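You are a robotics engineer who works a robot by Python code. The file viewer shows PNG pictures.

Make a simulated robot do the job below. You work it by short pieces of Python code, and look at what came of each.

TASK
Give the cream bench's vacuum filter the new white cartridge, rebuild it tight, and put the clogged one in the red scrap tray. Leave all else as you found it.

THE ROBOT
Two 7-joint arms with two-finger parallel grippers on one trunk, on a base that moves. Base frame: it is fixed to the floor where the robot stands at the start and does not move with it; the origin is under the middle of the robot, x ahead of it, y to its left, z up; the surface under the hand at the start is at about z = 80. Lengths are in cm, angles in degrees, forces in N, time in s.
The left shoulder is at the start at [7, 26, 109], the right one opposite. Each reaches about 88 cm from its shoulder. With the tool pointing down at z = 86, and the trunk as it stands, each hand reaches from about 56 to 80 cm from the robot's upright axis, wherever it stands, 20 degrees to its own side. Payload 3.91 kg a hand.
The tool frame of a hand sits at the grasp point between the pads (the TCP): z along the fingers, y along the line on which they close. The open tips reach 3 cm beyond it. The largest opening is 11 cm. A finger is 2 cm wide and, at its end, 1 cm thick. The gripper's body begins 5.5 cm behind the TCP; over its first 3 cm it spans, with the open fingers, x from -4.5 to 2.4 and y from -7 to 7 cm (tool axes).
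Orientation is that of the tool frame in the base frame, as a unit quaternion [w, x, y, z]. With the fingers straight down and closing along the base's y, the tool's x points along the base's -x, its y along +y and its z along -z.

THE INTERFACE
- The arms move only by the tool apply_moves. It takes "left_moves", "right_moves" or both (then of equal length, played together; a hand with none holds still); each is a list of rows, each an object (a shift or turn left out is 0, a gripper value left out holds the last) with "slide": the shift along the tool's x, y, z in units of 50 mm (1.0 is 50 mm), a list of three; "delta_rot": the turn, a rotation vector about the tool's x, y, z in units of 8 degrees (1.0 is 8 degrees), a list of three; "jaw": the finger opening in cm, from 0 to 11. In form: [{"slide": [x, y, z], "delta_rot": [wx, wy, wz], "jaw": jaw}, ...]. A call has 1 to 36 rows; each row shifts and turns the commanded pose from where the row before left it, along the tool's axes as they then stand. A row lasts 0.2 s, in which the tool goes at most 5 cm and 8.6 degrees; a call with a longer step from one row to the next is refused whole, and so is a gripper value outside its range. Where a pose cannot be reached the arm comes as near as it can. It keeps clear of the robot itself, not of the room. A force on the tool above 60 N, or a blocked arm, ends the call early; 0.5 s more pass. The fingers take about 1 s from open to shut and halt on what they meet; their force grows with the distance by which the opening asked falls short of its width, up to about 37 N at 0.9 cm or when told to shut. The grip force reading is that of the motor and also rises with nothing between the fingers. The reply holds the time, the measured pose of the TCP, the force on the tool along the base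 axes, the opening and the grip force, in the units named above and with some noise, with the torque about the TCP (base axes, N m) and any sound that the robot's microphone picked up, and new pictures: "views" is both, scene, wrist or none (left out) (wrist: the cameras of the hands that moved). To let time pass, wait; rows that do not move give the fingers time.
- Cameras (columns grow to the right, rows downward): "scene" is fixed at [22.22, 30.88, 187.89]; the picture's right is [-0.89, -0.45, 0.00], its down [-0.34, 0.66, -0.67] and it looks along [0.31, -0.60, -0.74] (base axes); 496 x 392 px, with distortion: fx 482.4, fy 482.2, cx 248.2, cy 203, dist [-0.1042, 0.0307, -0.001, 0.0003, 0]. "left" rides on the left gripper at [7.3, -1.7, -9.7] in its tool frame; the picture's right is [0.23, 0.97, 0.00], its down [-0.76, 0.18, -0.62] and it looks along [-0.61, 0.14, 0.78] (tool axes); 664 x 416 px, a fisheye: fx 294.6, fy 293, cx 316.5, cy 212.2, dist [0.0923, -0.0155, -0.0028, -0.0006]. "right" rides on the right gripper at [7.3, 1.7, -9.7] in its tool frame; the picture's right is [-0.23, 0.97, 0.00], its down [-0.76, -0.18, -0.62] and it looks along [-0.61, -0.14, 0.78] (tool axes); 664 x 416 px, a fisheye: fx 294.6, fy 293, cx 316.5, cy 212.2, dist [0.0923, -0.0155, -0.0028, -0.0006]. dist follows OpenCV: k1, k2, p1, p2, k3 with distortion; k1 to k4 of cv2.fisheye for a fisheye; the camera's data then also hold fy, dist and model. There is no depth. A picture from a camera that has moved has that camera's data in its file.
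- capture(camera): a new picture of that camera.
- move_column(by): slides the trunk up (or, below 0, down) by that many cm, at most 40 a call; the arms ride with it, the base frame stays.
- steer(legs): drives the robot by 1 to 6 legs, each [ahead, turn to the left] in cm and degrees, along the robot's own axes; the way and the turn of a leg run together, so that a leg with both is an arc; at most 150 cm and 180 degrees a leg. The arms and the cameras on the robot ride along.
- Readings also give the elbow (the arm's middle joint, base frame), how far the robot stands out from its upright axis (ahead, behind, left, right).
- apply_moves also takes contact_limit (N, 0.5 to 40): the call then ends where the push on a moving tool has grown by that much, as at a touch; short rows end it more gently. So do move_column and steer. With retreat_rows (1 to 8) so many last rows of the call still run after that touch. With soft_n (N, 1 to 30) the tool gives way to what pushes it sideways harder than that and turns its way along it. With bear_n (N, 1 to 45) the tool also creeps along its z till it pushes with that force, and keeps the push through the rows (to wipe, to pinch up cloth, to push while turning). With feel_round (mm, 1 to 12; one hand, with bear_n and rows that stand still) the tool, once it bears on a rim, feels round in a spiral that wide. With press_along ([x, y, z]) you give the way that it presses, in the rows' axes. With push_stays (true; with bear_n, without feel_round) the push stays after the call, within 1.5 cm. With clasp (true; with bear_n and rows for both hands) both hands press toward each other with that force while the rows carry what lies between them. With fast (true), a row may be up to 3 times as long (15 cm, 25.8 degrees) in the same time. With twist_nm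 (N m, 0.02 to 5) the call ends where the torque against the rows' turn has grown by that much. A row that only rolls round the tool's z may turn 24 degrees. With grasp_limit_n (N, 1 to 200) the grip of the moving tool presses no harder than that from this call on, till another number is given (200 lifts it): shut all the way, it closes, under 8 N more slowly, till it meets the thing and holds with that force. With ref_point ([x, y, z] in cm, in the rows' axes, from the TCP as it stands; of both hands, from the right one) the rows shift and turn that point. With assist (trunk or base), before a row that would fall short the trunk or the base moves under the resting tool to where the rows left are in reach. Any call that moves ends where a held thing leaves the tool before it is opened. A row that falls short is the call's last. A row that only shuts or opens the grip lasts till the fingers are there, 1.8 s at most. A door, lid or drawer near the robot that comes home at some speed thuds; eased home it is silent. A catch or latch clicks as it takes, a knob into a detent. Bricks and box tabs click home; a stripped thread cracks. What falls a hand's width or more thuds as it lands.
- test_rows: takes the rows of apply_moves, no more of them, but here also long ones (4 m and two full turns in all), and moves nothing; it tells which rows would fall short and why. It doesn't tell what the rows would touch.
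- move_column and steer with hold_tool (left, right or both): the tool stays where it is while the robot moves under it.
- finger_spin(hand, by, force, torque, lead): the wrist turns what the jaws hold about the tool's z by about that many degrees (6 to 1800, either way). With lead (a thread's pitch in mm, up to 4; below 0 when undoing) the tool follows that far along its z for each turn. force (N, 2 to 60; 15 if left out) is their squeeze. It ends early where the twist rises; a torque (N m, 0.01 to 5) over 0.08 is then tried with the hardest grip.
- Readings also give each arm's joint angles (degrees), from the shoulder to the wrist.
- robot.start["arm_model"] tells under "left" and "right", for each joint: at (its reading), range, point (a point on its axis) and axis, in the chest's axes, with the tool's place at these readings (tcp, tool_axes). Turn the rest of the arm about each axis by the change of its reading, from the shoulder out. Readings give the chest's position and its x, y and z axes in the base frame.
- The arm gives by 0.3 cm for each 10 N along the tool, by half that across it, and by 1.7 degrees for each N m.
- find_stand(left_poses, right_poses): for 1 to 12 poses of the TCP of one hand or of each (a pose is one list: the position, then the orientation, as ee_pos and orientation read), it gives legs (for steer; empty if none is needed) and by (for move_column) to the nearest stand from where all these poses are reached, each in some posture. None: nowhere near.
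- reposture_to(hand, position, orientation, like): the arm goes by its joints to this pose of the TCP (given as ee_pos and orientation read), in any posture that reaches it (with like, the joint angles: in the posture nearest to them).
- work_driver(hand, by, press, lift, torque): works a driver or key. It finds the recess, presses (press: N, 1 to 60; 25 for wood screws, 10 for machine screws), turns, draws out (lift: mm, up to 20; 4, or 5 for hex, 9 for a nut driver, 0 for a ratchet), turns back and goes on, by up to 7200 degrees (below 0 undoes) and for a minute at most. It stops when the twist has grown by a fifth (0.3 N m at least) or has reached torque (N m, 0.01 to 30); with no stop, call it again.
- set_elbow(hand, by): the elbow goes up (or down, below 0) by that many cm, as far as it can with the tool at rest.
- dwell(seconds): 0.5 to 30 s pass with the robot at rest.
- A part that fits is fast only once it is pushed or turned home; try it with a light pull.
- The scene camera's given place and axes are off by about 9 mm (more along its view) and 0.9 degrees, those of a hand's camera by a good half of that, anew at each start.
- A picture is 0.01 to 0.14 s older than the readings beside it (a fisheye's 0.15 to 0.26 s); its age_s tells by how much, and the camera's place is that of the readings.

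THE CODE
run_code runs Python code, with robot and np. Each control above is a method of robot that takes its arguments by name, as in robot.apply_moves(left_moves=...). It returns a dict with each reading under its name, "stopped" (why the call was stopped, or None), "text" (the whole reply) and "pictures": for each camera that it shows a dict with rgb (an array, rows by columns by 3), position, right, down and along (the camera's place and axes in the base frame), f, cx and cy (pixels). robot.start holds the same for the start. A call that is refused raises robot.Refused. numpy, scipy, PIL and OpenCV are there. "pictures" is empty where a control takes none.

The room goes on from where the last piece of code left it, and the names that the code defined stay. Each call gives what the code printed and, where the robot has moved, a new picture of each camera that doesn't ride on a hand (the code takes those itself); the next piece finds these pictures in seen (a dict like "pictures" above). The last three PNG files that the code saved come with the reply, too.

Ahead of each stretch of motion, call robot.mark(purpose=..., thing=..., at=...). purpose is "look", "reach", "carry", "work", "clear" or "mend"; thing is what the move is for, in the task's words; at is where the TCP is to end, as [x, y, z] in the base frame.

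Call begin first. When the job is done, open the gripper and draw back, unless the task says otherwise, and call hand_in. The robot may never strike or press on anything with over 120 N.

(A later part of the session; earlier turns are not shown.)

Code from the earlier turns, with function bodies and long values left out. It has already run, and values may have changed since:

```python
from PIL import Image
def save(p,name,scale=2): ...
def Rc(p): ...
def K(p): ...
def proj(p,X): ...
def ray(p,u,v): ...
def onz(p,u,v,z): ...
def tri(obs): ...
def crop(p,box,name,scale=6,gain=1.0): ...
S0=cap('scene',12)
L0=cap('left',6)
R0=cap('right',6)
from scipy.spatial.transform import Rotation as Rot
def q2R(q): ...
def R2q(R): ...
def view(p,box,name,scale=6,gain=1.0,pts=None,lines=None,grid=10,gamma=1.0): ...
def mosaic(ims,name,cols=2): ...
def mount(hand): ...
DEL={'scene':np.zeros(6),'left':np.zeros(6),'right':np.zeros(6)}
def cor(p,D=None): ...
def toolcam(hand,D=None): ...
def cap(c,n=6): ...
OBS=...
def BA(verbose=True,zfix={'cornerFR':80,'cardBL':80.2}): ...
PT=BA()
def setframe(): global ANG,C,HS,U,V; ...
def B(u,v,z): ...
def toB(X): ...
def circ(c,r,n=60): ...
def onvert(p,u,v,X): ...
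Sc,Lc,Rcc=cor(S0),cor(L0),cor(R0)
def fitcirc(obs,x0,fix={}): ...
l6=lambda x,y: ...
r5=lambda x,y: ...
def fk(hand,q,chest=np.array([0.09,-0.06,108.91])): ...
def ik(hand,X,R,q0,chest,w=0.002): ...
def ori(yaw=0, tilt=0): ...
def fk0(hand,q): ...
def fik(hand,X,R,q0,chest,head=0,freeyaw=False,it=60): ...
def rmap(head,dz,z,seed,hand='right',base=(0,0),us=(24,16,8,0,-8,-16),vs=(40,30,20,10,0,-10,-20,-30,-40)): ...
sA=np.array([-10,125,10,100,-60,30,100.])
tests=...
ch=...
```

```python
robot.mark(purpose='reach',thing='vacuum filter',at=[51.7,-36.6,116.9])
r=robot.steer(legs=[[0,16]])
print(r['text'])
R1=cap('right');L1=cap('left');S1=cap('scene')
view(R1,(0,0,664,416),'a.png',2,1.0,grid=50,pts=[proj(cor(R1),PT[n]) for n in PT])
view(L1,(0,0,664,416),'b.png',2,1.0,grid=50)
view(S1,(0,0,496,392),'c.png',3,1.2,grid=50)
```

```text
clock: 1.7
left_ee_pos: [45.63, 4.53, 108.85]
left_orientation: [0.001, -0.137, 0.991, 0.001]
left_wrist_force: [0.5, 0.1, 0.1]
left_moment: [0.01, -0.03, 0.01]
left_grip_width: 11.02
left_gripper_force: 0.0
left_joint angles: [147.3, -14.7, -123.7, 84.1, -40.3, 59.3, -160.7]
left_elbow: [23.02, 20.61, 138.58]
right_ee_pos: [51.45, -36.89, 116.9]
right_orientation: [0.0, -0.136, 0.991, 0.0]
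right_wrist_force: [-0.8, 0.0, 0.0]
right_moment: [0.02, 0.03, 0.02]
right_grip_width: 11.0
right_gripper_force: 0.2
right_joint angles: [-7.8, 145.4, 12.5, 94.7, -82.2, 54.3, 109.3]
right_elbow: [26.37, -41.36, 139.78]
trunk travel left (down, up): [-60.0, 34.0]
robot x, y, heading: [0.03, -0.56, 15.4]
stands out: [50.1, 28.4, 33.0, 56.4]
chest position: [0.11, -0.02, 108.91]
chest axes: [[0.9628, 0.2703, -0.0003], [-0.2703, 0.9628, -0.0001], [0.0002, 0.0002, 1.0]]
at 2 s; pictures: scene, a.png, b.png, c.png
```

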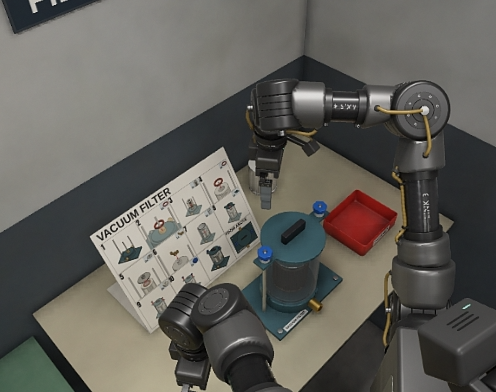

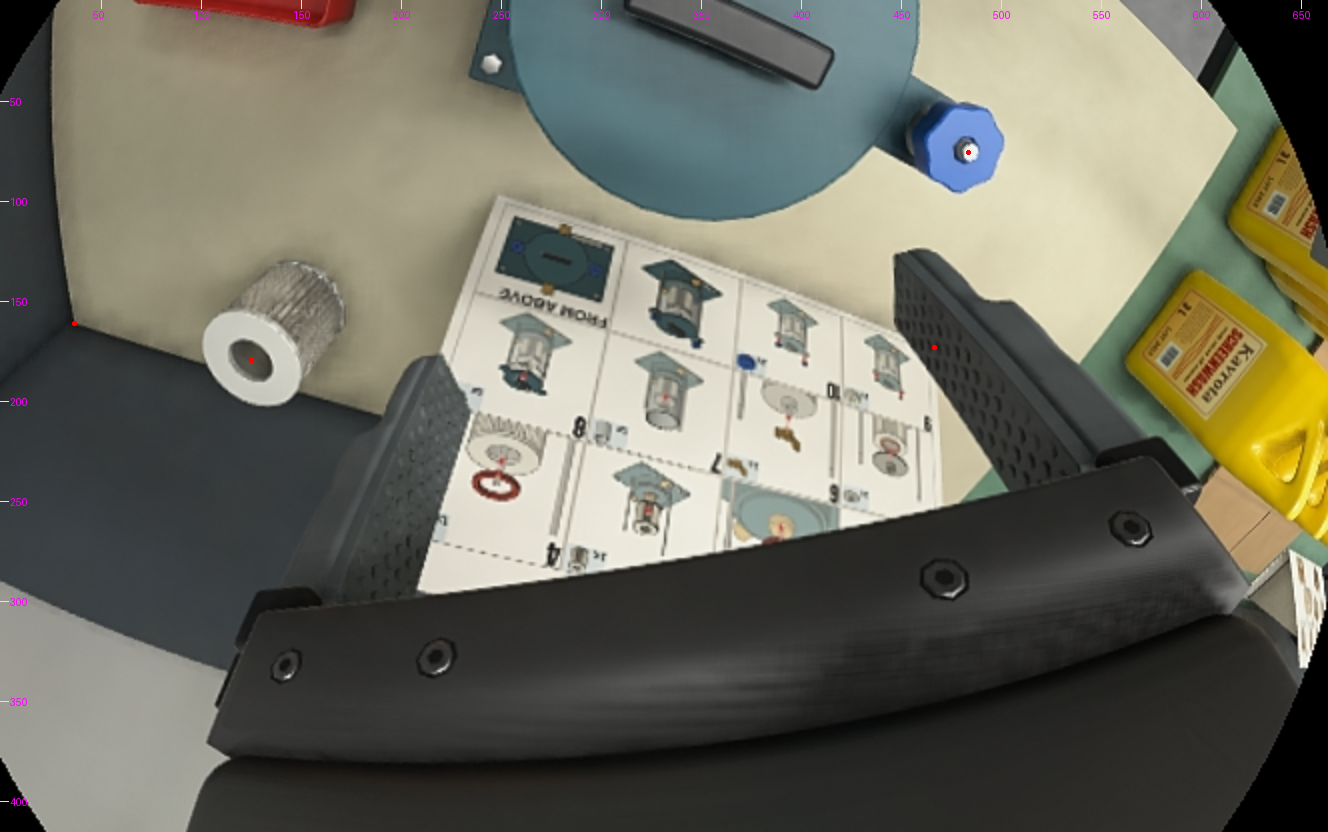

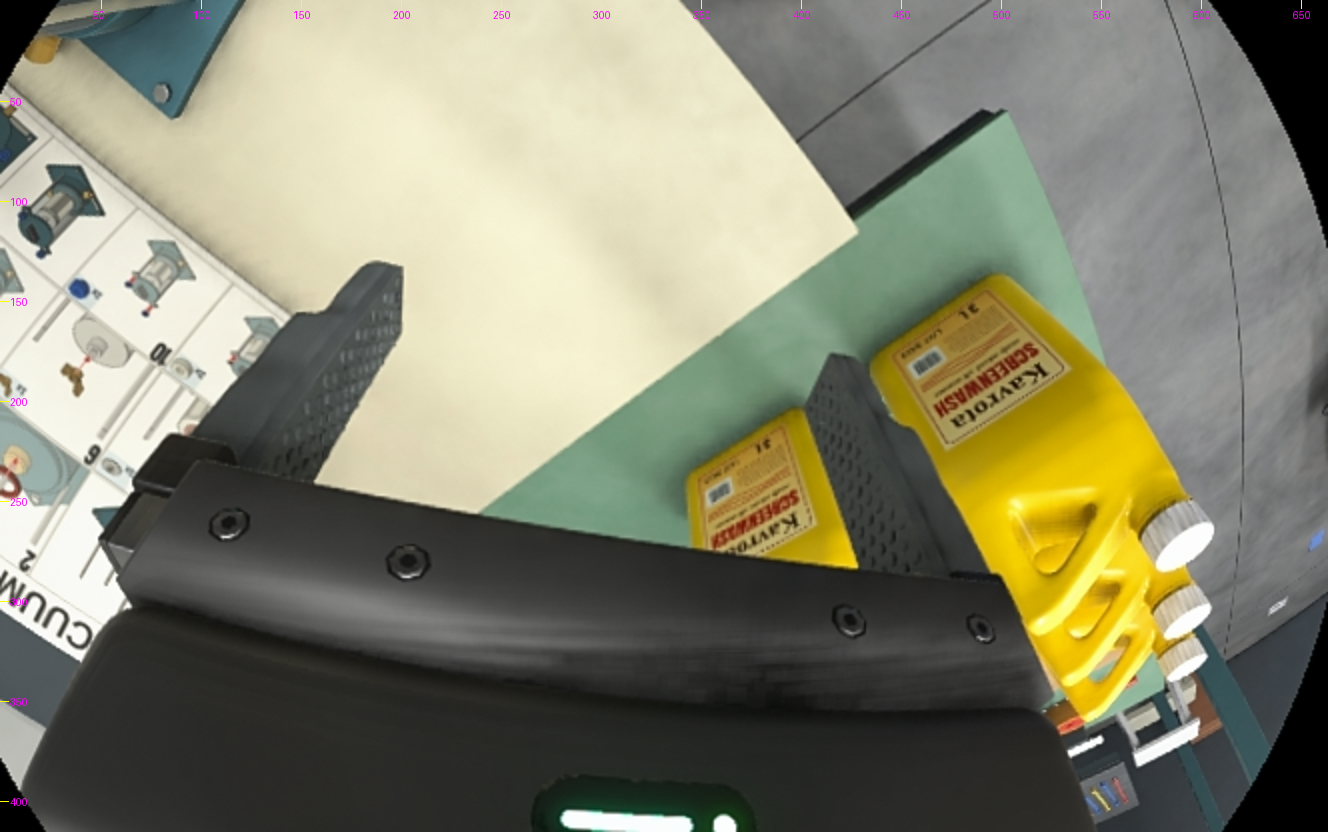

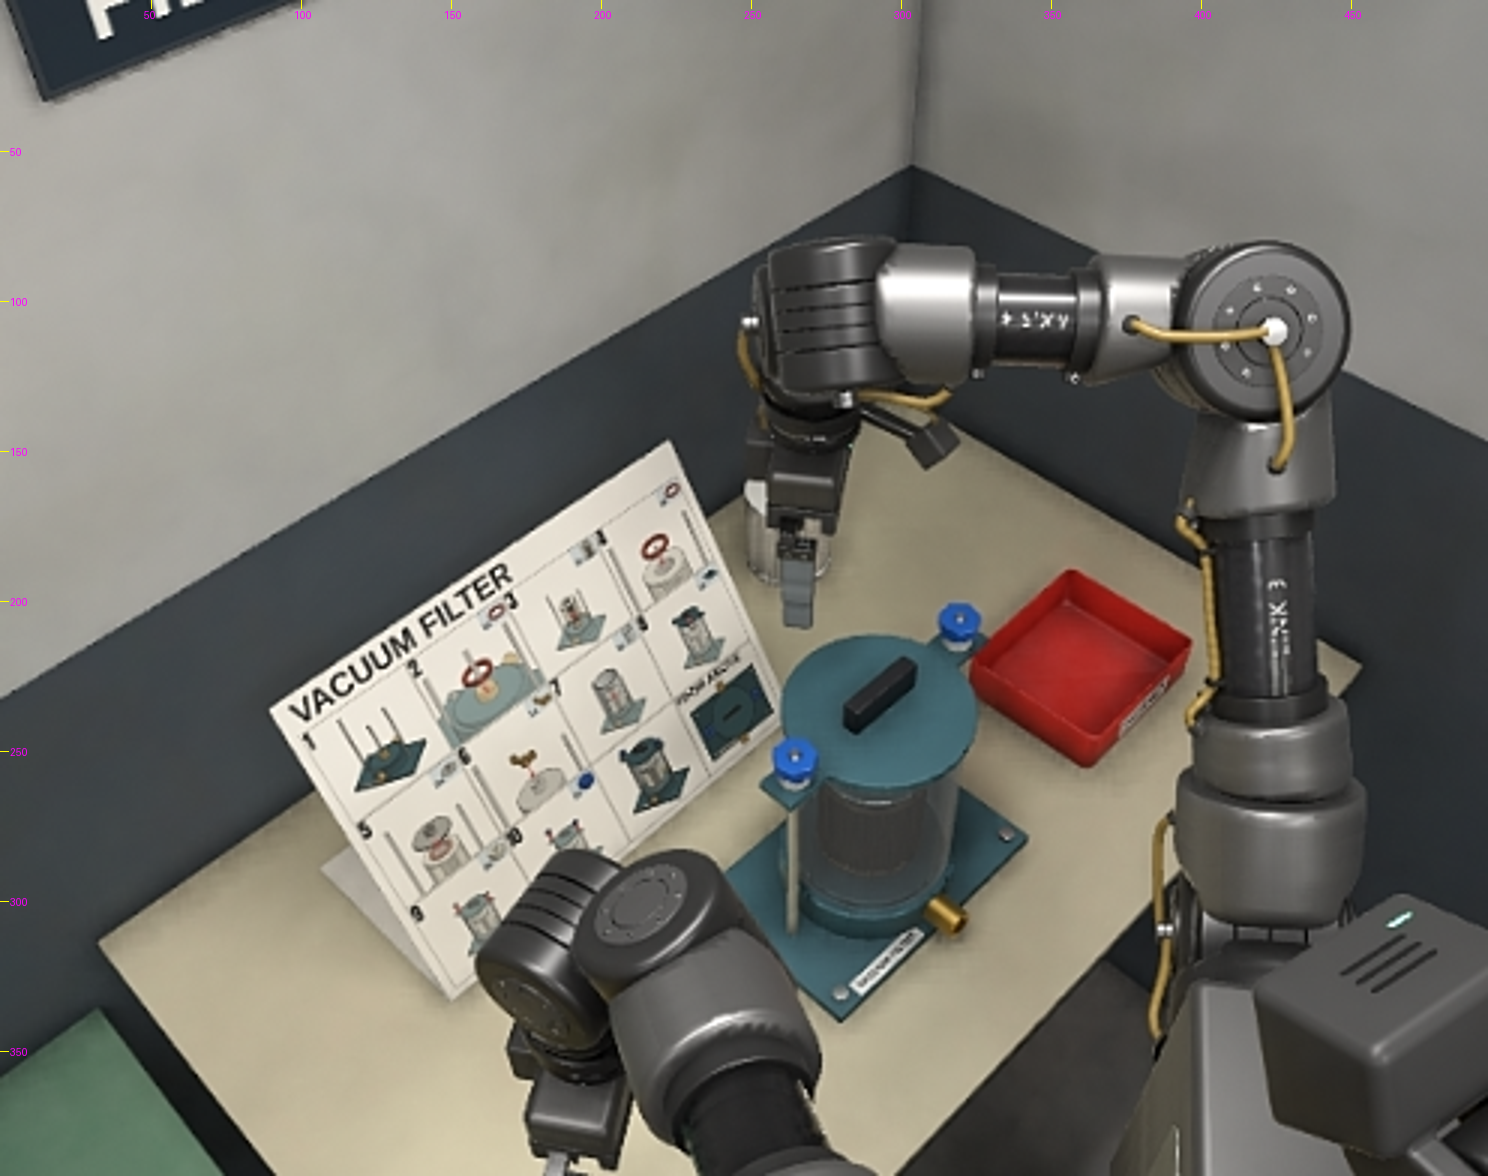

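```python
ps=[robot.capture(camera='right')['pictures']['right'] for i in range(8)]
print(np.array([p['position'] for p in ps]))
Lc=cor(L0)
def ztab(p,pts,X,name):
    for (u,v),r_ in pts:
        d=ray(p,u,v); o=p['position']-X; a=d[:2]@d[:2]; b=o[:2]@d[:2]; c=o[:2]@o[:2]-r_*r_
        disc=b*b-a*c; print(name,r_,'z',(p['position']+d*(-b-np.sqrt(max(disc,0)))/a)[2],disc>0)
X=PT['rodL']
ls=[proj(Lc,circ([*X[:2],z],r_)) for z,r_ in [(105.65,1.67),(104.45,1.67),(103.85,1.15),(103.0,1.15),(106,0.3)]]
i1=view(L0,(5,110,95,190),None,10,1.5,lines=ls);i2=view(L0,(5,110,95,190),None,10,1.5)
i3=view(R1,(440,35,520,110),None,10,1.2,pts=[proj(cor(R1),X)],lines=[proj(cor(R1),circ([*X[:2],105.65],1.67))]);i4=view(S1,(245,235,285,275),None,20,1.3,lines=[proj(Sc,circ([*X[:2],z],r_)) for z,r_ in [(105.65,1.67),(103.0,1.15)]])
mosaic([i1,i2,i3,i4],'a.png')
a=np.clip(R1['rgb'][90:300,200:480][::-1,::-1],0,255).astype(np.uint8);Image.fromarray(a).resize((1400,1050),Image.LANCZOS).save('b.png')
```

```text
[[ 43.85 -37.09 126.65]
 [ 43.85 -37.09 126.65]
 [ 43.85 -37.09 126.65]
 [ 43.85 -37.09 126.65]
 [ 43.85 -37.09 126.65]
 [ 43.85 -37.09 126.65]
 [ 43.85 -37.09 126.65]
 [ 43.85 -37.09 126.65]]
at 2 s; pictures: a.png, b.png
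```

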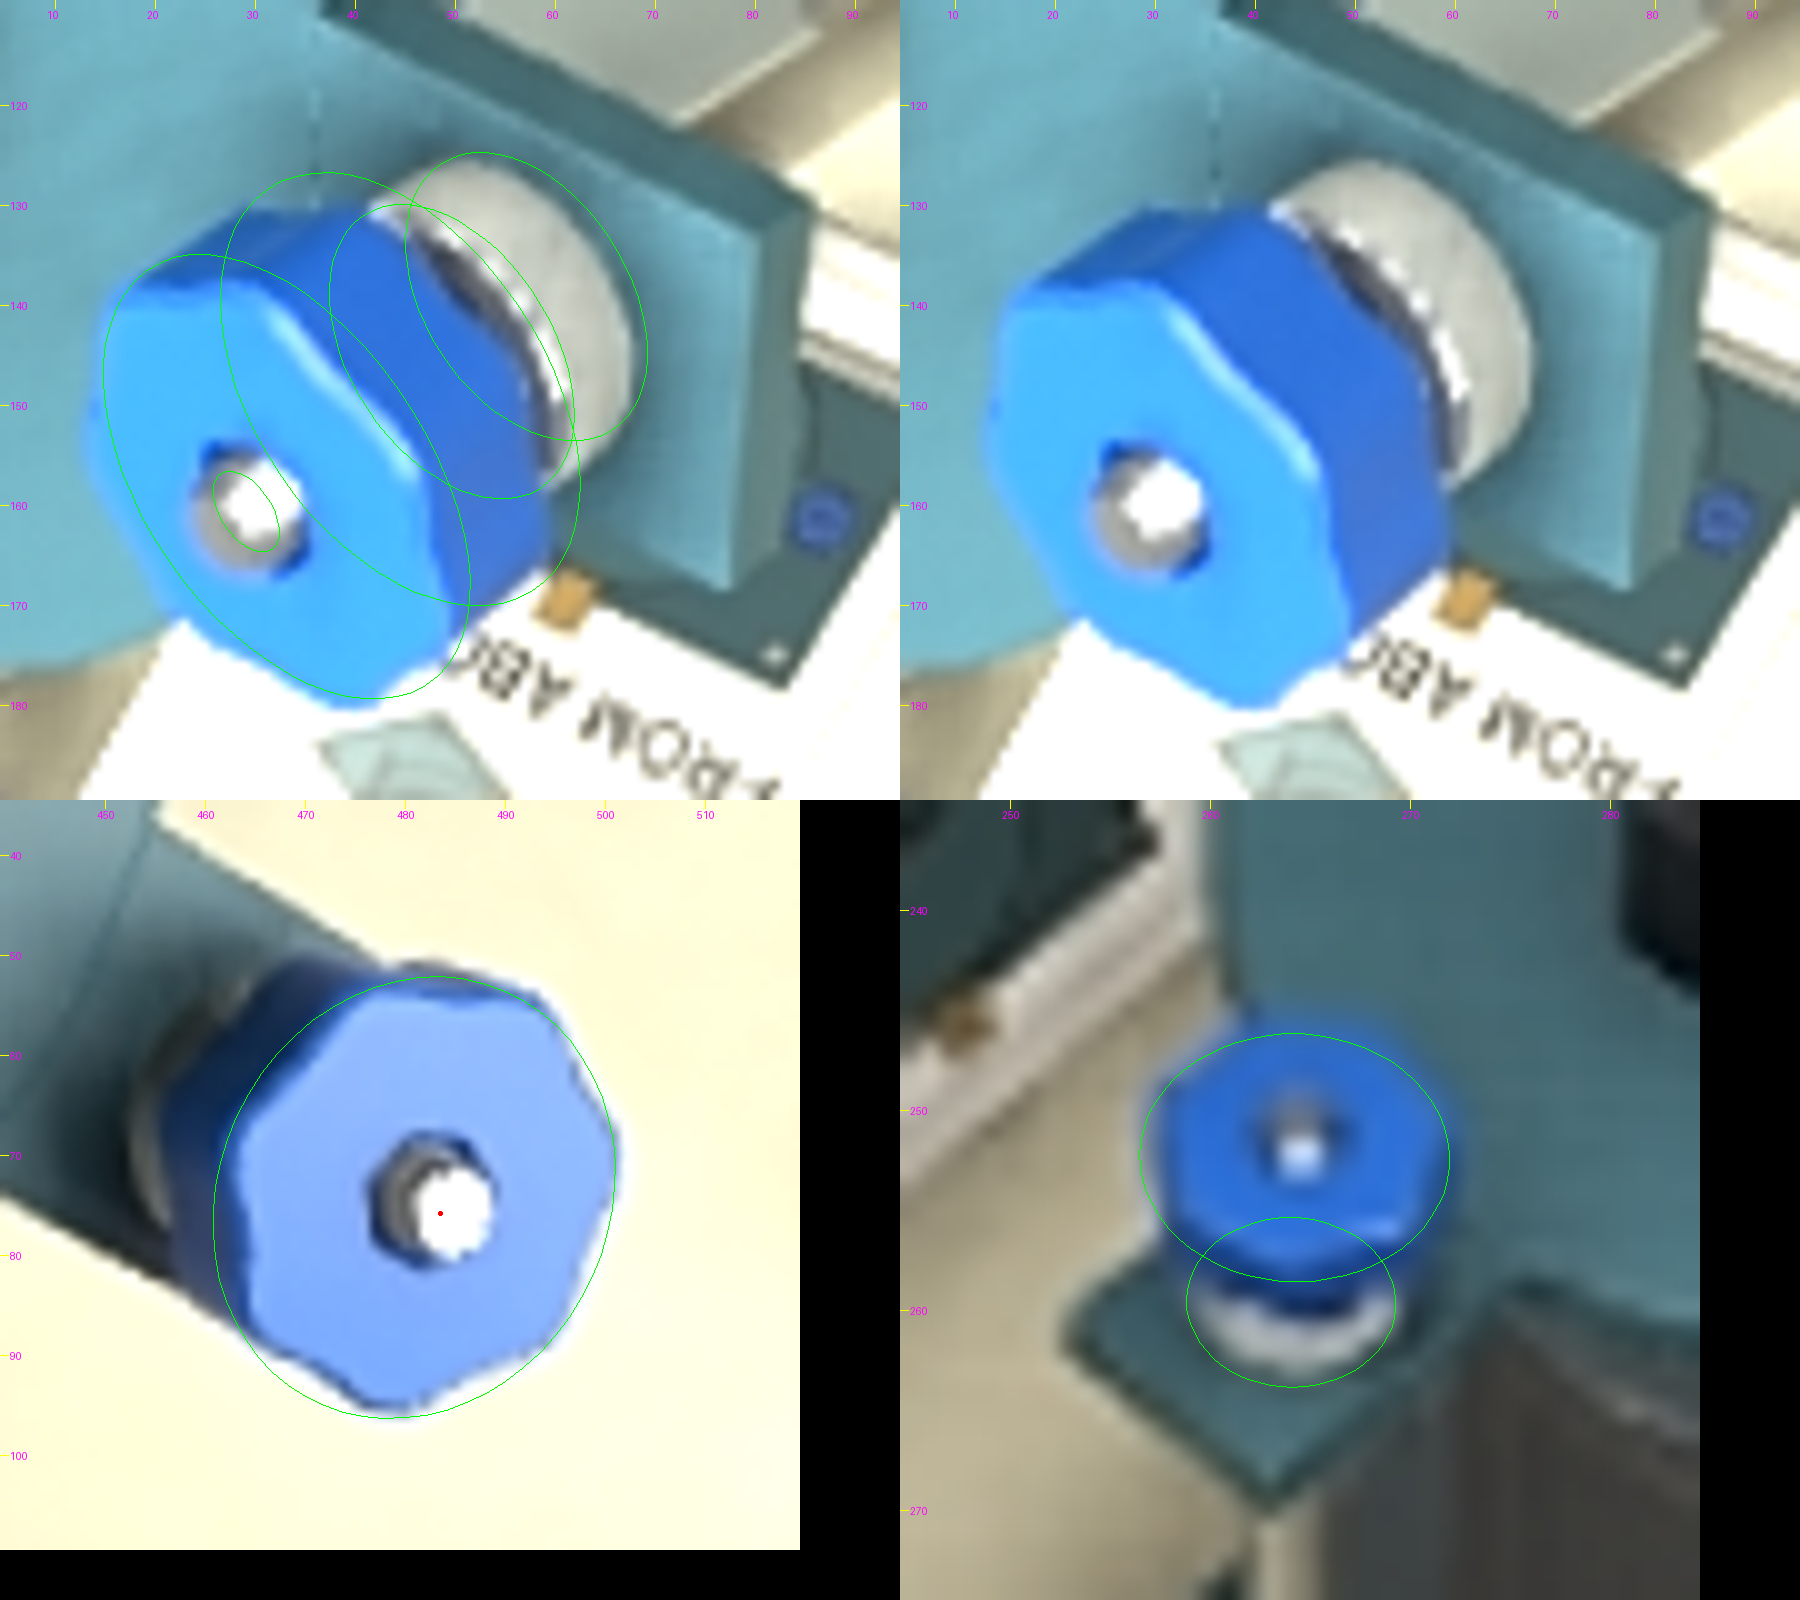

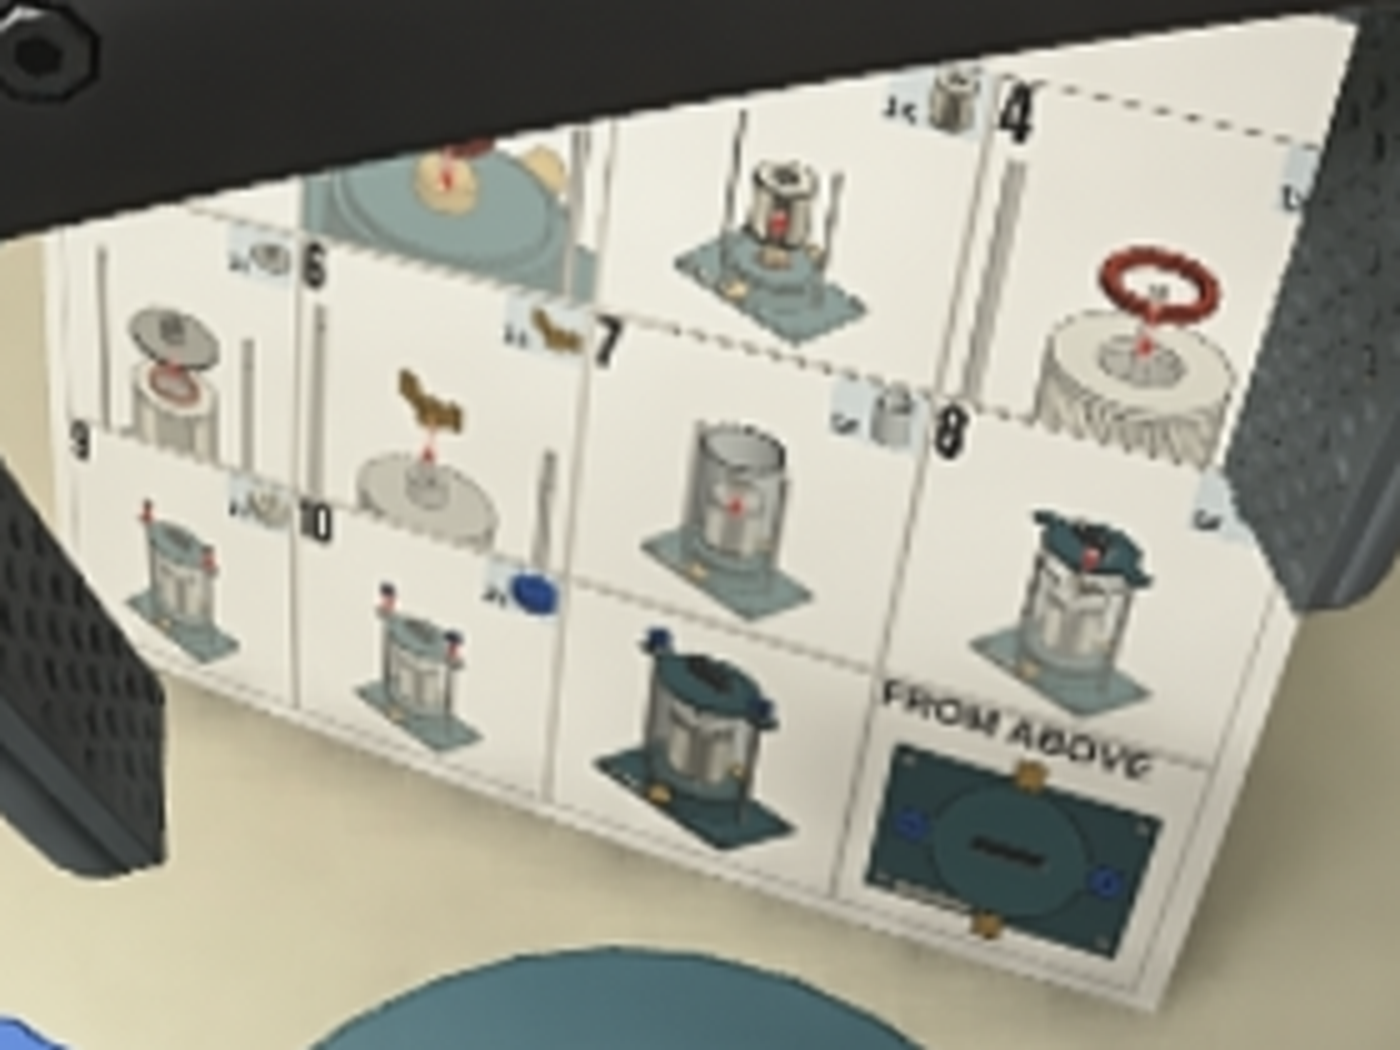

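```python
from scipy.spatial.transform import Slerp
def tool_from(p):
    t,Rm=mount(p['cam']); R=Rc(p)@Rm.T; return p['position']-R@t,R
def pose(hand='right'):
    p=robot.capture(camera=hand)['pictures'][hand]; p['cam']=hand; return tool_from(p)
def descr(P):
    X,R=P; yaw=np.degrees(np.arctan2(-R[:,1]@U,R[:,1]@V))
    return 'B%s yaw %.1f zaxis %s'%(toB(X),yaw,np.round([R[:,2]@U,R[:,2]@V],3))
def plan(wps,start=None,hand='right',vmax=4.0,wmax=8.0,smooth=3,ease=True):
    """wps: (X,R[,jaw[,speed]]) ; returns list of (X,R,jaw)"""
    X0,R0_=start if start is not None else pose(hand)
    Xs=[X0];Rs=[R0_];Js=[JAW[hand]];T=[0]
    for w in wps:
        X=np.array(w[0],float);R=w[1] if w[1] is not None else Rs[-1]
        j=w[2] if len(w)>2 and w[2] is not None else Js[-1]; v=w[3] if len(w)>3 else vmax
        d=max(np.linalg.norm(X-Xs[-1])/v,np.degrees(Rot.from_matrix(Rs[-1].T@R).magnitude())/wmax,1e-3)
        Xs.append(X);Rs.append(R);Js.append(j);T.append(T[-1]+d)
    T=np.array(T);Xs=np.array(Xs);sl=Slerp(T,Rot.from_matrix(np.array(Rs)))
    w=(smooth-1)/2.; n=int(np.ceil(T[-1]+2*w)); ts=np.linspace(-w,T[-1]+w,n+1)[1:]
    out=[]
    for t in ts:
        tt=np.clip(t+np.linspace(-w,w,9),0,T[-1])
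        out.append((np.array([np.interp(tt,T,Xs[:,k]).mean() for k in range(3)]),sl(tt).mean().as_matrix(),float(np.interp(tt,T,Js).mean())))
    return (X0,R0_),out
def torows(start,out,jaw=True):
    X,R=start;rows=[]
    for X2,R2,j in out:
        row={'slide':(R.T@(X2-X)/5).tolist(),'delta_rot':(np.degrees(Rot.from_matrix(R.T@R2).as_rotvec())/8).tolist()}
        if jaw: row['jaw']=float(np.clip(j,0,11))
        rows.append(row);X,R=X2,R2
    return rows
JAW={'left':11.,'right':11.}
LAST={}
def brief(r,hand='right'):
    LAST['r']=r
    f=np.array(r[hand+'_wrist_force']);m=np.array(r[hand+'_moment'])
    print('t',r['clock'],descr(pose(hand)),'F',np.array([f@U,f@V,f[2]]),'M',np.array([m@U,m@V,m[2]]),'grip',r[hand+'_grip_width'],r[hand+'_gripper_force'],'q',np.round(r[hand+'_joint angles']),'chest',r['chest position'][2])
    known=('clock','left_','right_','trunk travel','robot x','stands out','chest ')
    ex=[l for l in r['text'].split('\n') if not l.startswith(known)]
    if ex or r['stopped']: print('   >>',r['stopped'],ex)
def go(wps,hand='right',vmax=4.0,wmax=8.0,smooth=3,test=True,start=None,**kw):
    s,out=plan(wps,start,hand,vmax,wmax,smooth)
    usej=any(len(w)>2 and w[2] is not None for w in wps)
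    rows=torows(s,out,usej)
    if test:
        t=robot.test_rows(**{hand+'_moves':rows[:36]})
        LAST['t']=t
        if not testok(t): print('TEST FAILED',t['text']); raise RuntimeError('unreachable')
    for i in range(0,len(rows),36):
        r=robot.apply_moves(**{hand+'_moves':rows[i:i+36]},**kw)
        if r['stopped']: break
    if usej: JAW[hand]=out[-1][2]
    brief(r,hand); return r
def tst(wps,hand='right',start=None):
    X,R=pose(hand); rows=torows((X,R),[(np.array(w[0]),w[1],0) for w in wps],False)
    t=robot.test_rows(**{hand+'_moves':rows}); print({k:v for k,v in t.items() if k!='pictures'}); return t
print(descr(pose()))
OBS['rodL']=[(L0,27.8,161.6),(R0,583.7,154.3),(R1,484.8,75.6),(S1,264.5,250.5)]
OBS['cart'].append((R1,124.7,179.5));OBS['cornerFR'].append((R1,37,160.7))
OBS['boltFR']=[(R0,343.8,105.5),(R1,245.2,31.3)]
OBS['cornerNL']=[(L0,509,113.7),(L1,429,116),(R1,618,65)]
OBS['boltNL']=[(L0,204,23.3),(S1,280,330.7)]
OBS['boltFL']=[(L0,167.7,117.3),(L1,80.8,45.8)]
PT=BA(); setframe()
t=tst([(B(0,9.4,111),ori(85)),(B(0,9.4,107.5),ori(85)),(B(0,9.4,111),ori(85)),(B(-5,-20,111),ori(85)),(B(-13,-28,90),ori(85)),(B(-13,-28,83.5),ori(85)),(B(-13,-45,83.5),ori(85))])
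```

```text
B[  7.04   0.03 116.96] yaw 34.1 zaxis [0. 0.]
tip left [-0.21  0.13]
tip left [0.16 0.22]
tip left [0.04 0.07]
tip left [-0.01 -0.16]
tip right [-0.26 -0.26]
tip right [0.31 0.24]
tip right [0.09 0.14]
tip right [-0.19 -0.32]
screw left [-0.1   0.12]
screw left [0.08 0.02]
screw left [-0.06 -0.07]
screw left [ 0.06 -0.11]
screw right [-0.23 -0.14]
screw right [0.14 0.05]
screw right [ 0.24 -0.  ]
screw right [-0.27  0.09]
rodR [ 41.74 -43.44 105.77] [-0.1 -0.1 -0.  -0. ]
rodL [ 47.59 -25.66 106.12] [ 0.1 -0.4  0.8  0.5 -0.5  0.1  0.2  0.2]
boltNR [ 34.45 -42.77  81.55] [0.3 0.1 0.  0.1]
plateNL [ 40.61 -20.03  80.62] [-0.1  0.2  0.  -0.3]
cart [ 67.54 -67.46  89.53] [ 0.2 -0.1 -0.1 -0.   0.2  0.1]
cornerFR [ 68.11 -98.3   79.89] [ 0.  -0.2  0.3 -0.3 -0.2  0.2]
cardBL [70.22 -7.7  80.7 ] [-0.2  0.  -0.1  0.  -0.  -0.3]
plateNR [ 32.67 -43.69  80.91] [0.1 0.  0.  0. ]
boltFR [ 47.65 -47.28  81.42] [ 0.  -0.1 -0.1  0.1]
cornerNL [42.83 21.97 79.64] [-0.1  0.4  0.2 -0.5 -0.1  0.3]
boltNL [ 41.44 -21.82  81.79] [-0.1 -0.2 -0.5  0. ]
boltFL [ 54.82 -26.51  81.26] [-0.1  0.3  0.1 -0.3]
{'scene': array([-0.2 ,  0.01, -1.55,  0.64, -0.02,  1.03]), 'left': array([ 0.44,  0.15, -0.2 ,  0.13, -0.01,  0.03]), 'right': array([-0.93,  0.1 ,  0.68,  0.08,  0.25,  0.97])} [ 0.94  5.51  3.    2.35  4.51 -6.32  2.47]
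[ 44.66 -34.55   0.  ] 9.360158854001844 -18.224979268394723
{'stopped': None, 'text': 'every row is in reach', 'every row is in reach': ''}
at 2 s; pictures: scene
```

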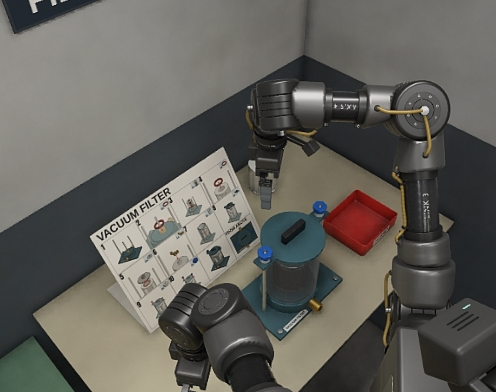

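```python
def testok(t): return 'every row is in reach' in t['text']
robot.mark(purpose='reach',thing='left knob of the vacuum filter',at=B(0,HS,107.5).tolist())
r=go([(B(0,HS,110.5),ori(90),4.8)])
R2=cap('right');p=cor(R2)
def knobview(p0,X,name='a.png',extra=None,sc=10,h=45,gain=1.1):
    p=cor(p0);u,v=proj(p,[*X[:2],extra[0][0] if extra else 105.7])
    ls=[proj(p,circ([*X[:2],z],r_)) for z,r_ in (extra or [(105.7,1.67),(106.1,0.3)])]
    box=(u-h,v-h,u+h,v+h)
    mosaic([view(p0,box,None,sc,gain,lines=ls),view(p0,box,None,sc,gain)],name)
knobview(R2,PT['rodL'])
view(R2,(0,0,664,416),'b.png',2,1.0,grid=50,pts=[proj(p,PT[n]) for n in PT])
```

```text
t 4.6 B[ -0.06   9.41 110.59] yaw 90.2 zaxis [-0. -0.] F [ 0.7   0.12 -0.3 ] M [-0.02  0.02  0.  ] grip 4.81 0.2 q [-11. 141.  30. 119. -68.  47.  92.] chest 108.93
   >> None ["right joints allow a turn about the tool's z of: [80.0, -260.0]"]
at 5 s; pictures: scene, a.png, b.png
```

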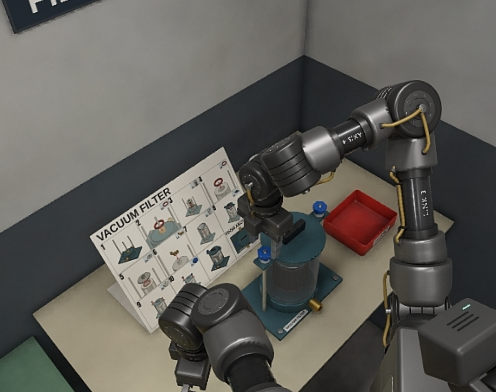

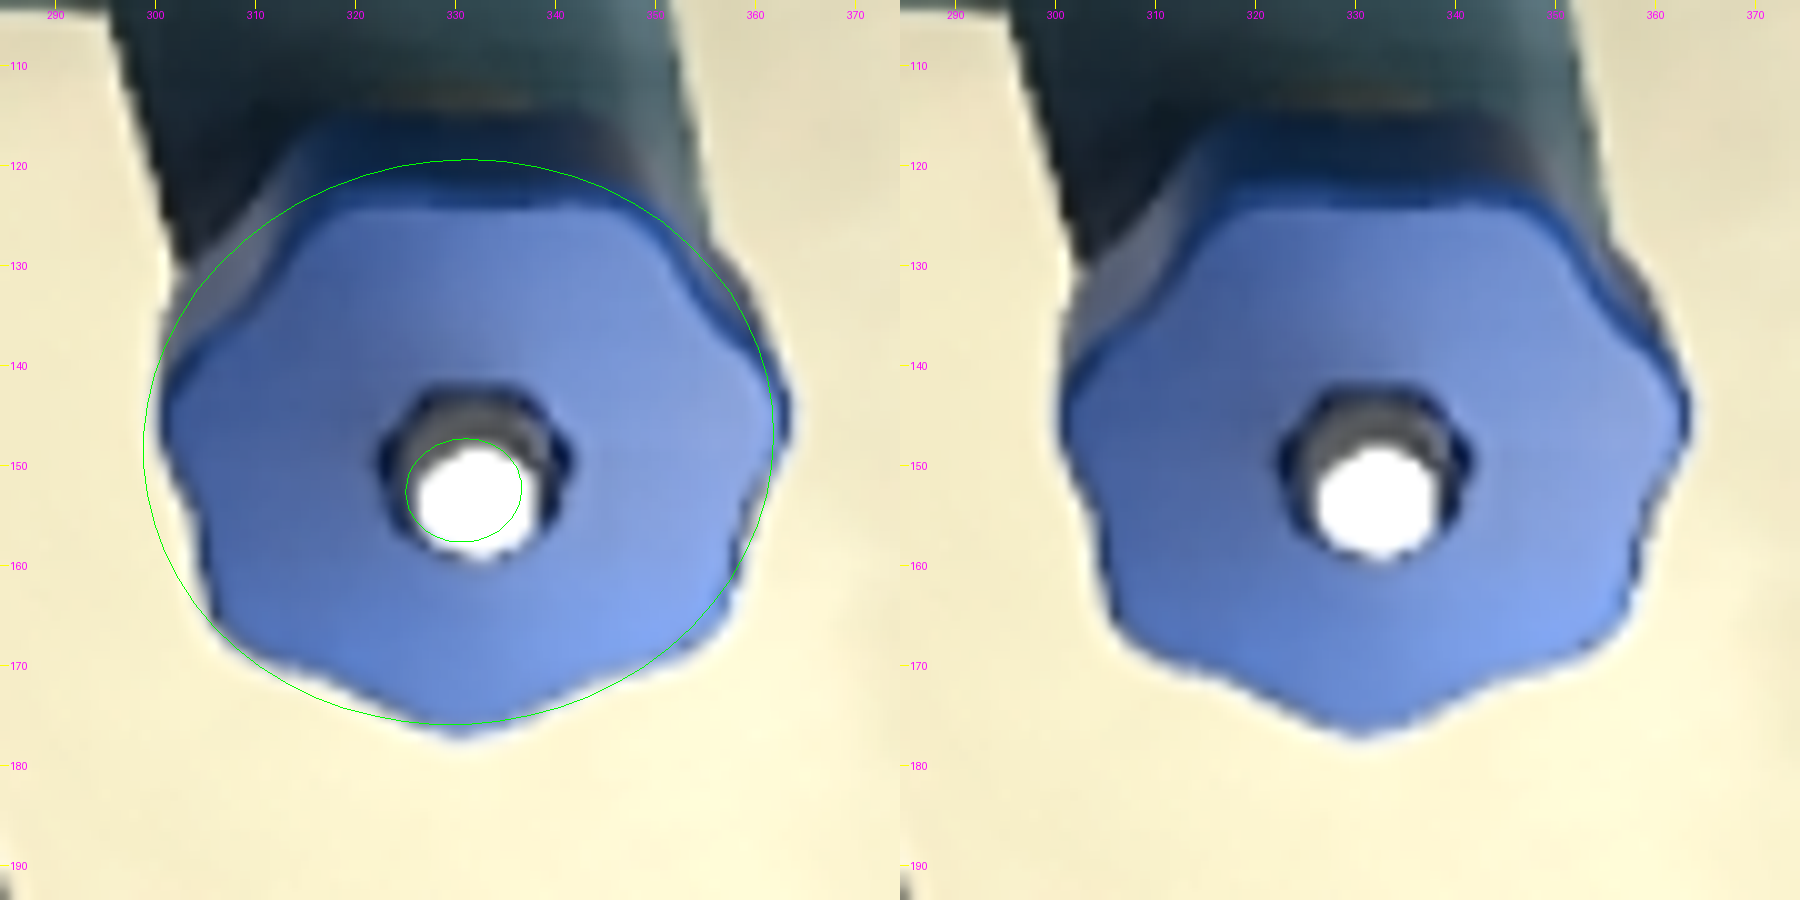

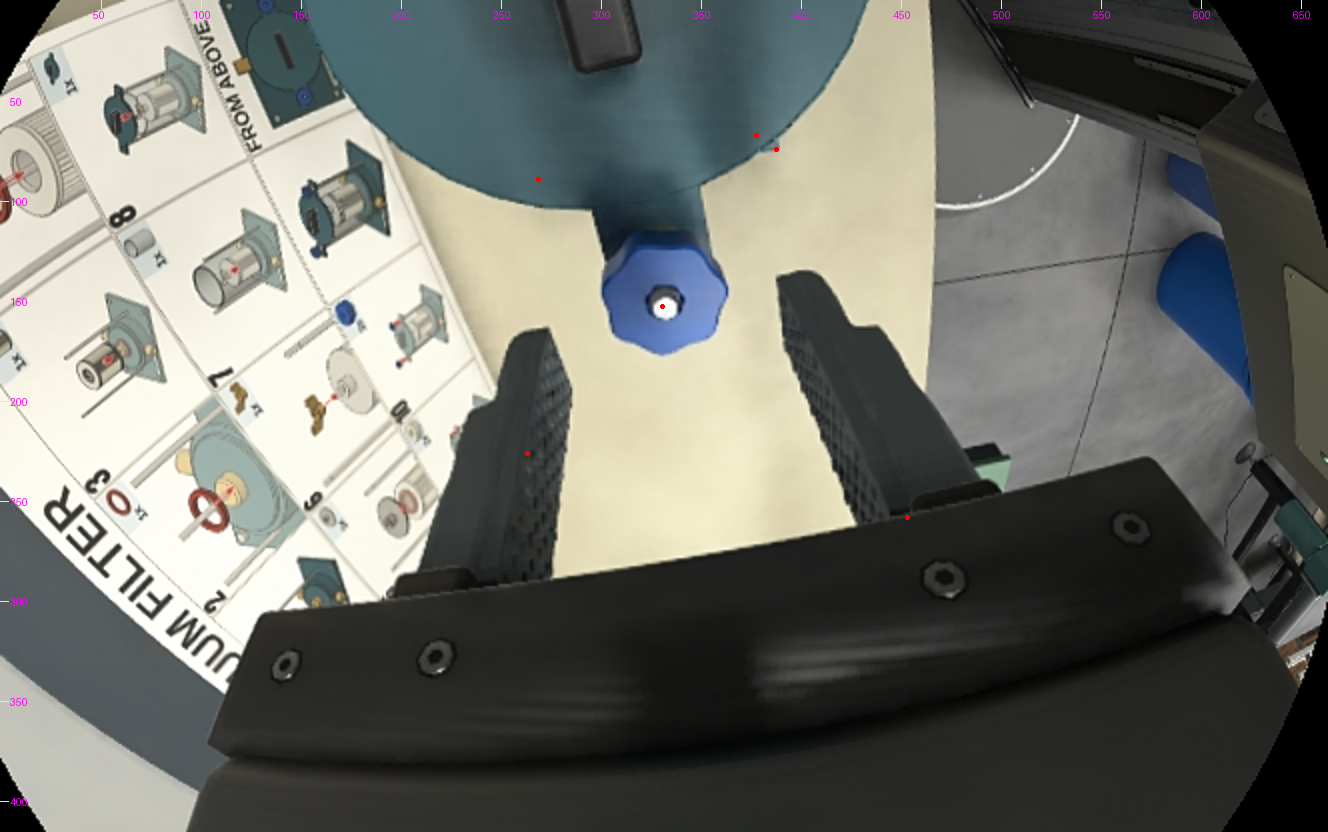

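```python
OBS['rodL'].append((R2,332.2,153.5))
PT=BA(False); setframe(); print(PT['rodL'],PT['rodR'],DEL['right'])
r=go([(B(0,HS,107.4),ori(90),4.2)],vmax=2)
R3=cap('right'); knobview(R3,PT['rodL'],'a.png',h=55,sc=8)
robot.mark(purpose='work',thing='left knob of the vacuum filter',at=B(0,HS,107.6).tolist())
r=robot.finger_spin(hand='right',by=-540,force=20,torque=1.0,lead=-1.25); brief(r)
R4=cap('right'); knobview(R4,PT['rodL'],'b.png',h=55,sc=8)
```

```text
[ 44.62 -34.54   0.  ] 9.361888122463359 -18.182606443673738
[ 47.54 -25.64 106.19] [ 41.7  -43.43 105.82] [-0.94  0.12  0.61  0.1   0.27  0.98]
t 5.9 B[  0.17   9.3  107.39] yaw 89.7 zaxis [-0.  0.] F [ 0.16 -0.16 -0.8 ] M [0.01 0.   0.01] grip 4.2 0.0 q [-14. 139.  30. 123. -66.  42.  96.] chest 108.93
   >> None ["right joints allow a turn about the tool's z of: [70.0, -270.0]"]
t 42.1 B[  0.13   9.38 107.31] yaw -90.5 zaxis [-0.01  0.  ] F [-0.35  0.1  -0.1 ] M [ 0.02 -0.    0.01] grip 5.13 0.0 q [-10. 146.  18. 123. -53.  44. -83.] chest 108.91
   >> None ['fingers rolled: -540.0', 'strokes: 4']
at 42 s; pictures: scene, a.png, b.png
```

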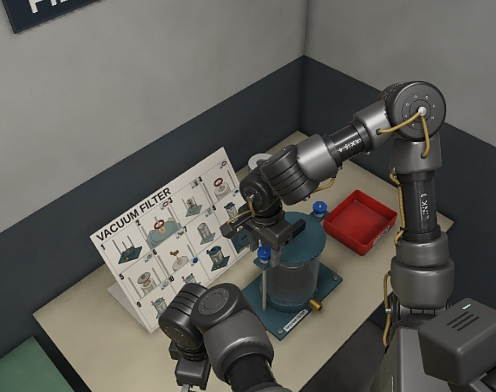

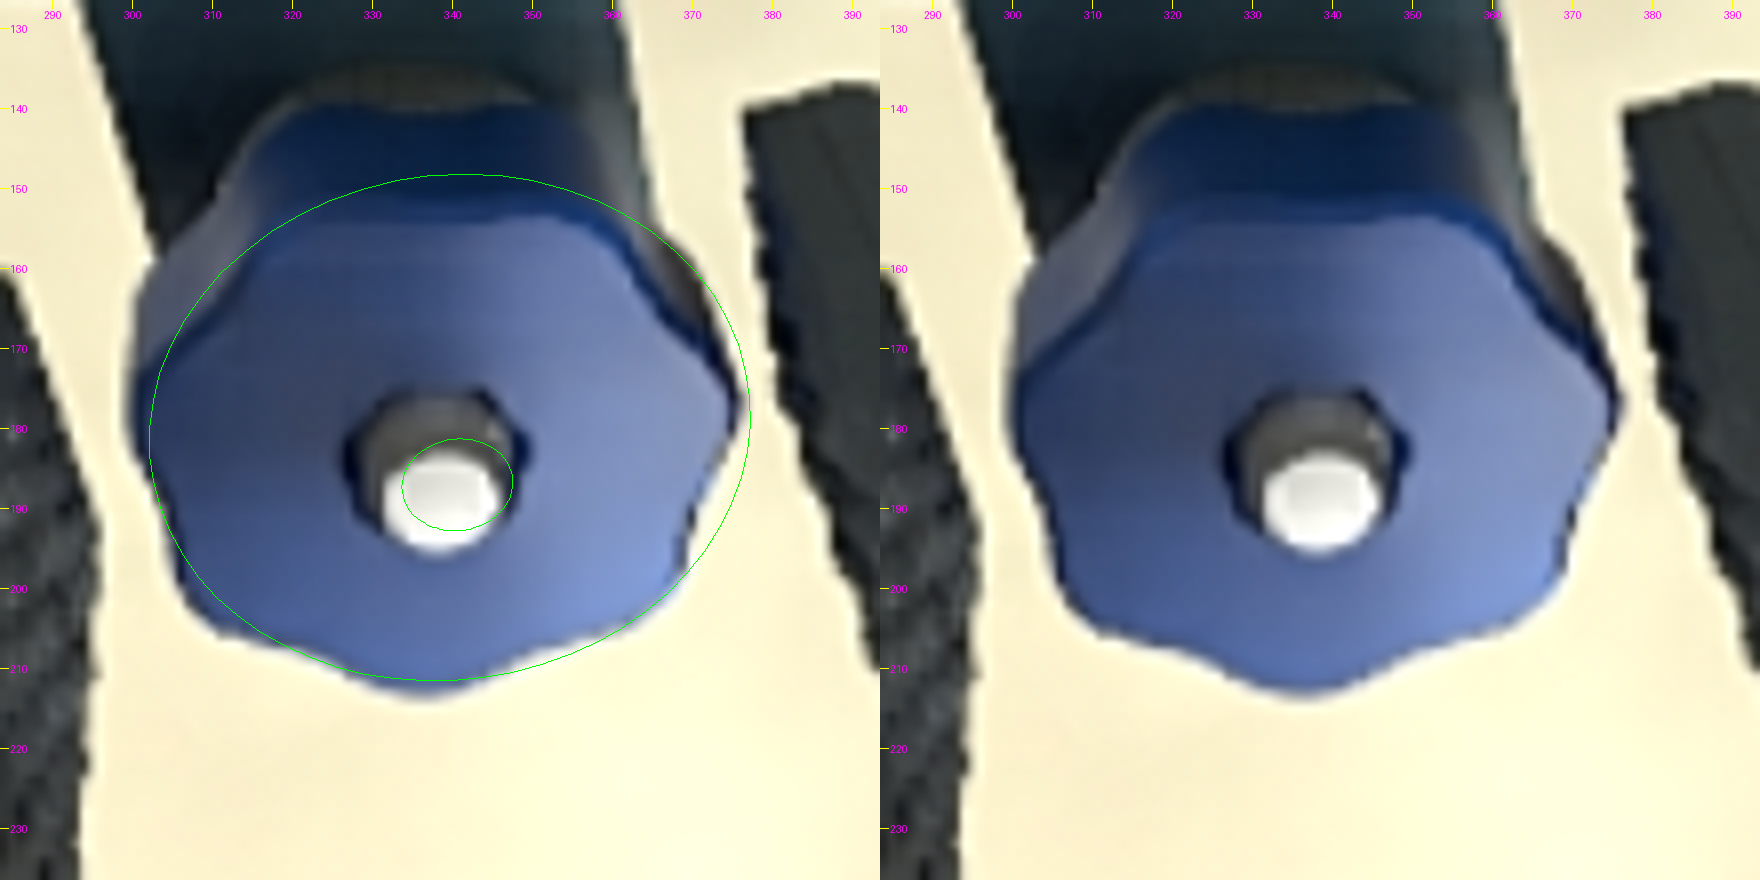

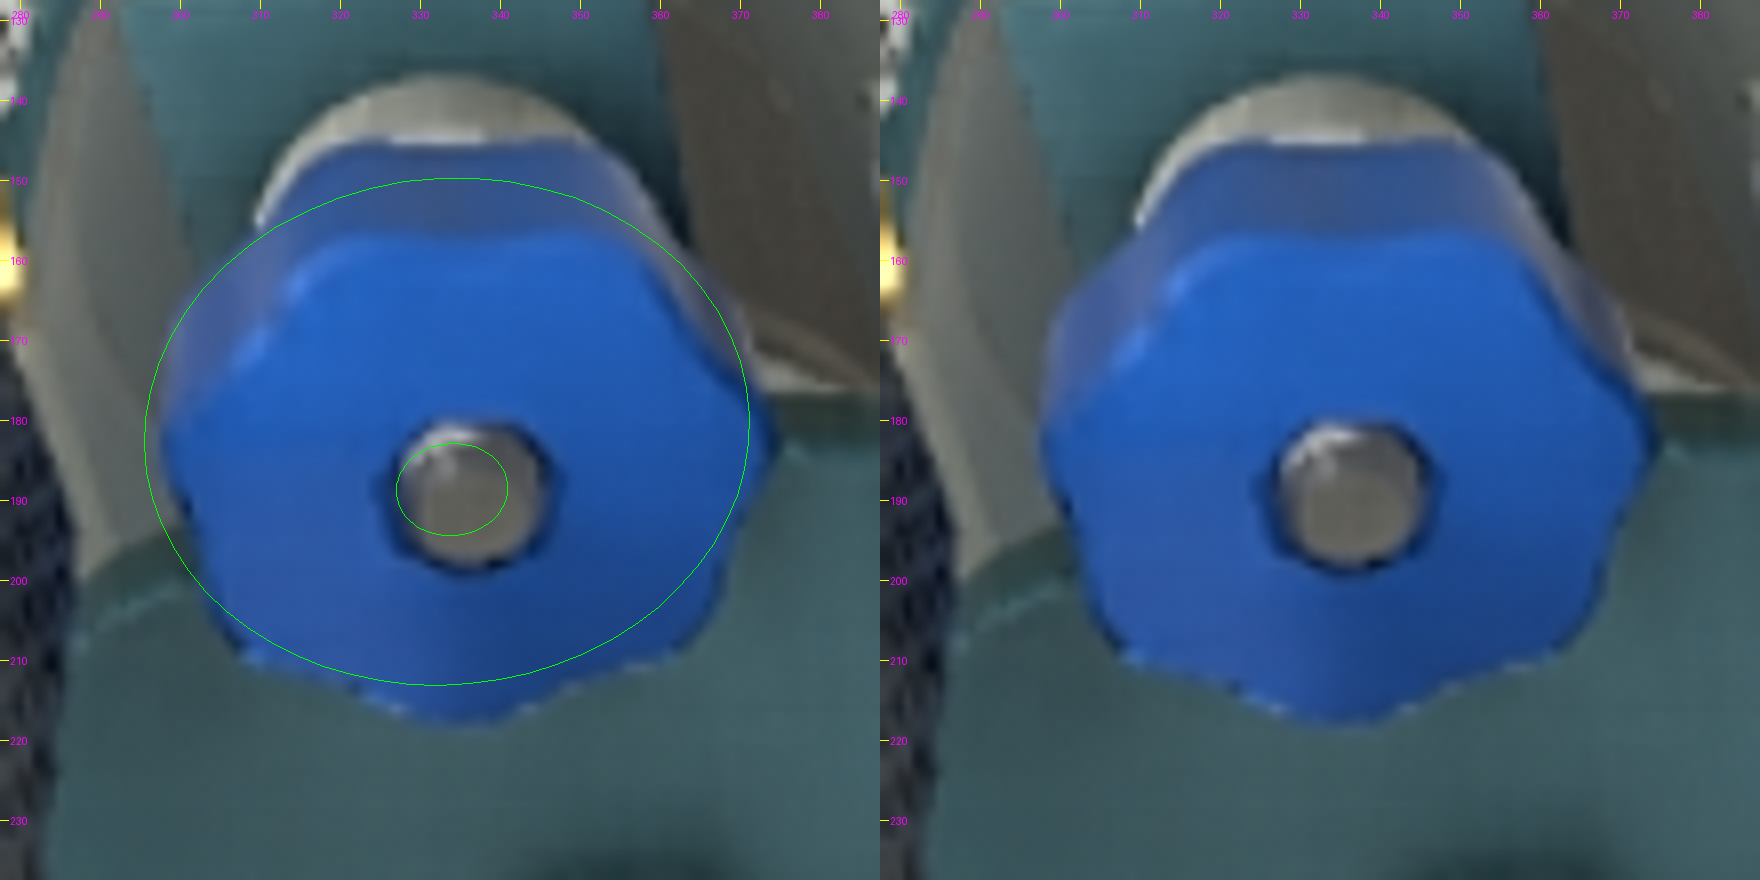

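```python
print(r['text'])
r=robot.finger_spin(hand='right',by=-1800,force=15,torque=1.0,lead=-1.25); brief(r); print(r['right_ee_pos'])
R5=cap('right'); knobview(R5,PT['rodL'],'b.png',h=55,sc=8)
```

```text
clock: 42.1
left_ee_pos: [45.62, 4.5, 108.86]
left_orientation: [0.001, -0.137, 0.991, 0.001]
left_wrist_force: [-0.9, 0.0, -0.7]
left_mean force: [0.1, -0.15, 0.02]
left_moment: [0.0, 0.03, 0.03]
left_grip_width: 11.02
left_gripper_force: 0.1
left_joint angles: [147.3, -14.7, -123.7, 84.1, -40.3, 59.3, -160.7]
left_elbow: [23.15, 20.77, 138.13]
right_ee_pos: [47.64, -25.73, 107.48]
right_orientation: [-0.003, 0.811, 0.584, -0.003]
right_wrist_force: [-0.3, 0.2, -0.1]
right_mean force: [-0.3, 0.05, 0.22]
right_moment: [0.02, -0.01, 0.01]
right_grip_width: 5.13
right_gripper_force: 0.0
right_joint angles: [-9.6, 145.8, 18.2, 123.1, -53.1, 44.2, -82.8]
right_elbow: [27.18, -40.7, 139.97]
trunk travel left (down, up): [-60.0, 34.0]
robot x, y, heading: [0.03, -0.56, 15.4]
stands out: [50.1, 28.4, 32.9, 54.4]
chest position: [0.11, -0.05, 108.91]
chest axes: [[0.9628, 0.2701, -0.0001], [-0.2701, 0.9628, 0.0002], [0.0002, -0.0002, 1.0]]
fingers rolled: -540.0
strokes: 4
t 113.0 B[  0.08   9.23 108.23] yaw -20.5 zaxis [-0.01 -0.01] F [-0.45 -0.57 -0.1 ] M [ 0.02  0.02 -0.02] grip 3.34 13.6 q [ -11.  144.   23.  122.  -59.   45. -154.] chest 108.92
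   >> it has come off its thread and is still held ['fingers rolled: -970.0', 'strokes: 6', 'stopped: it has come off its thread and is still held']
[47.59, -25.84, 108.13]
at 113 s; pictures: scene, b.png
```

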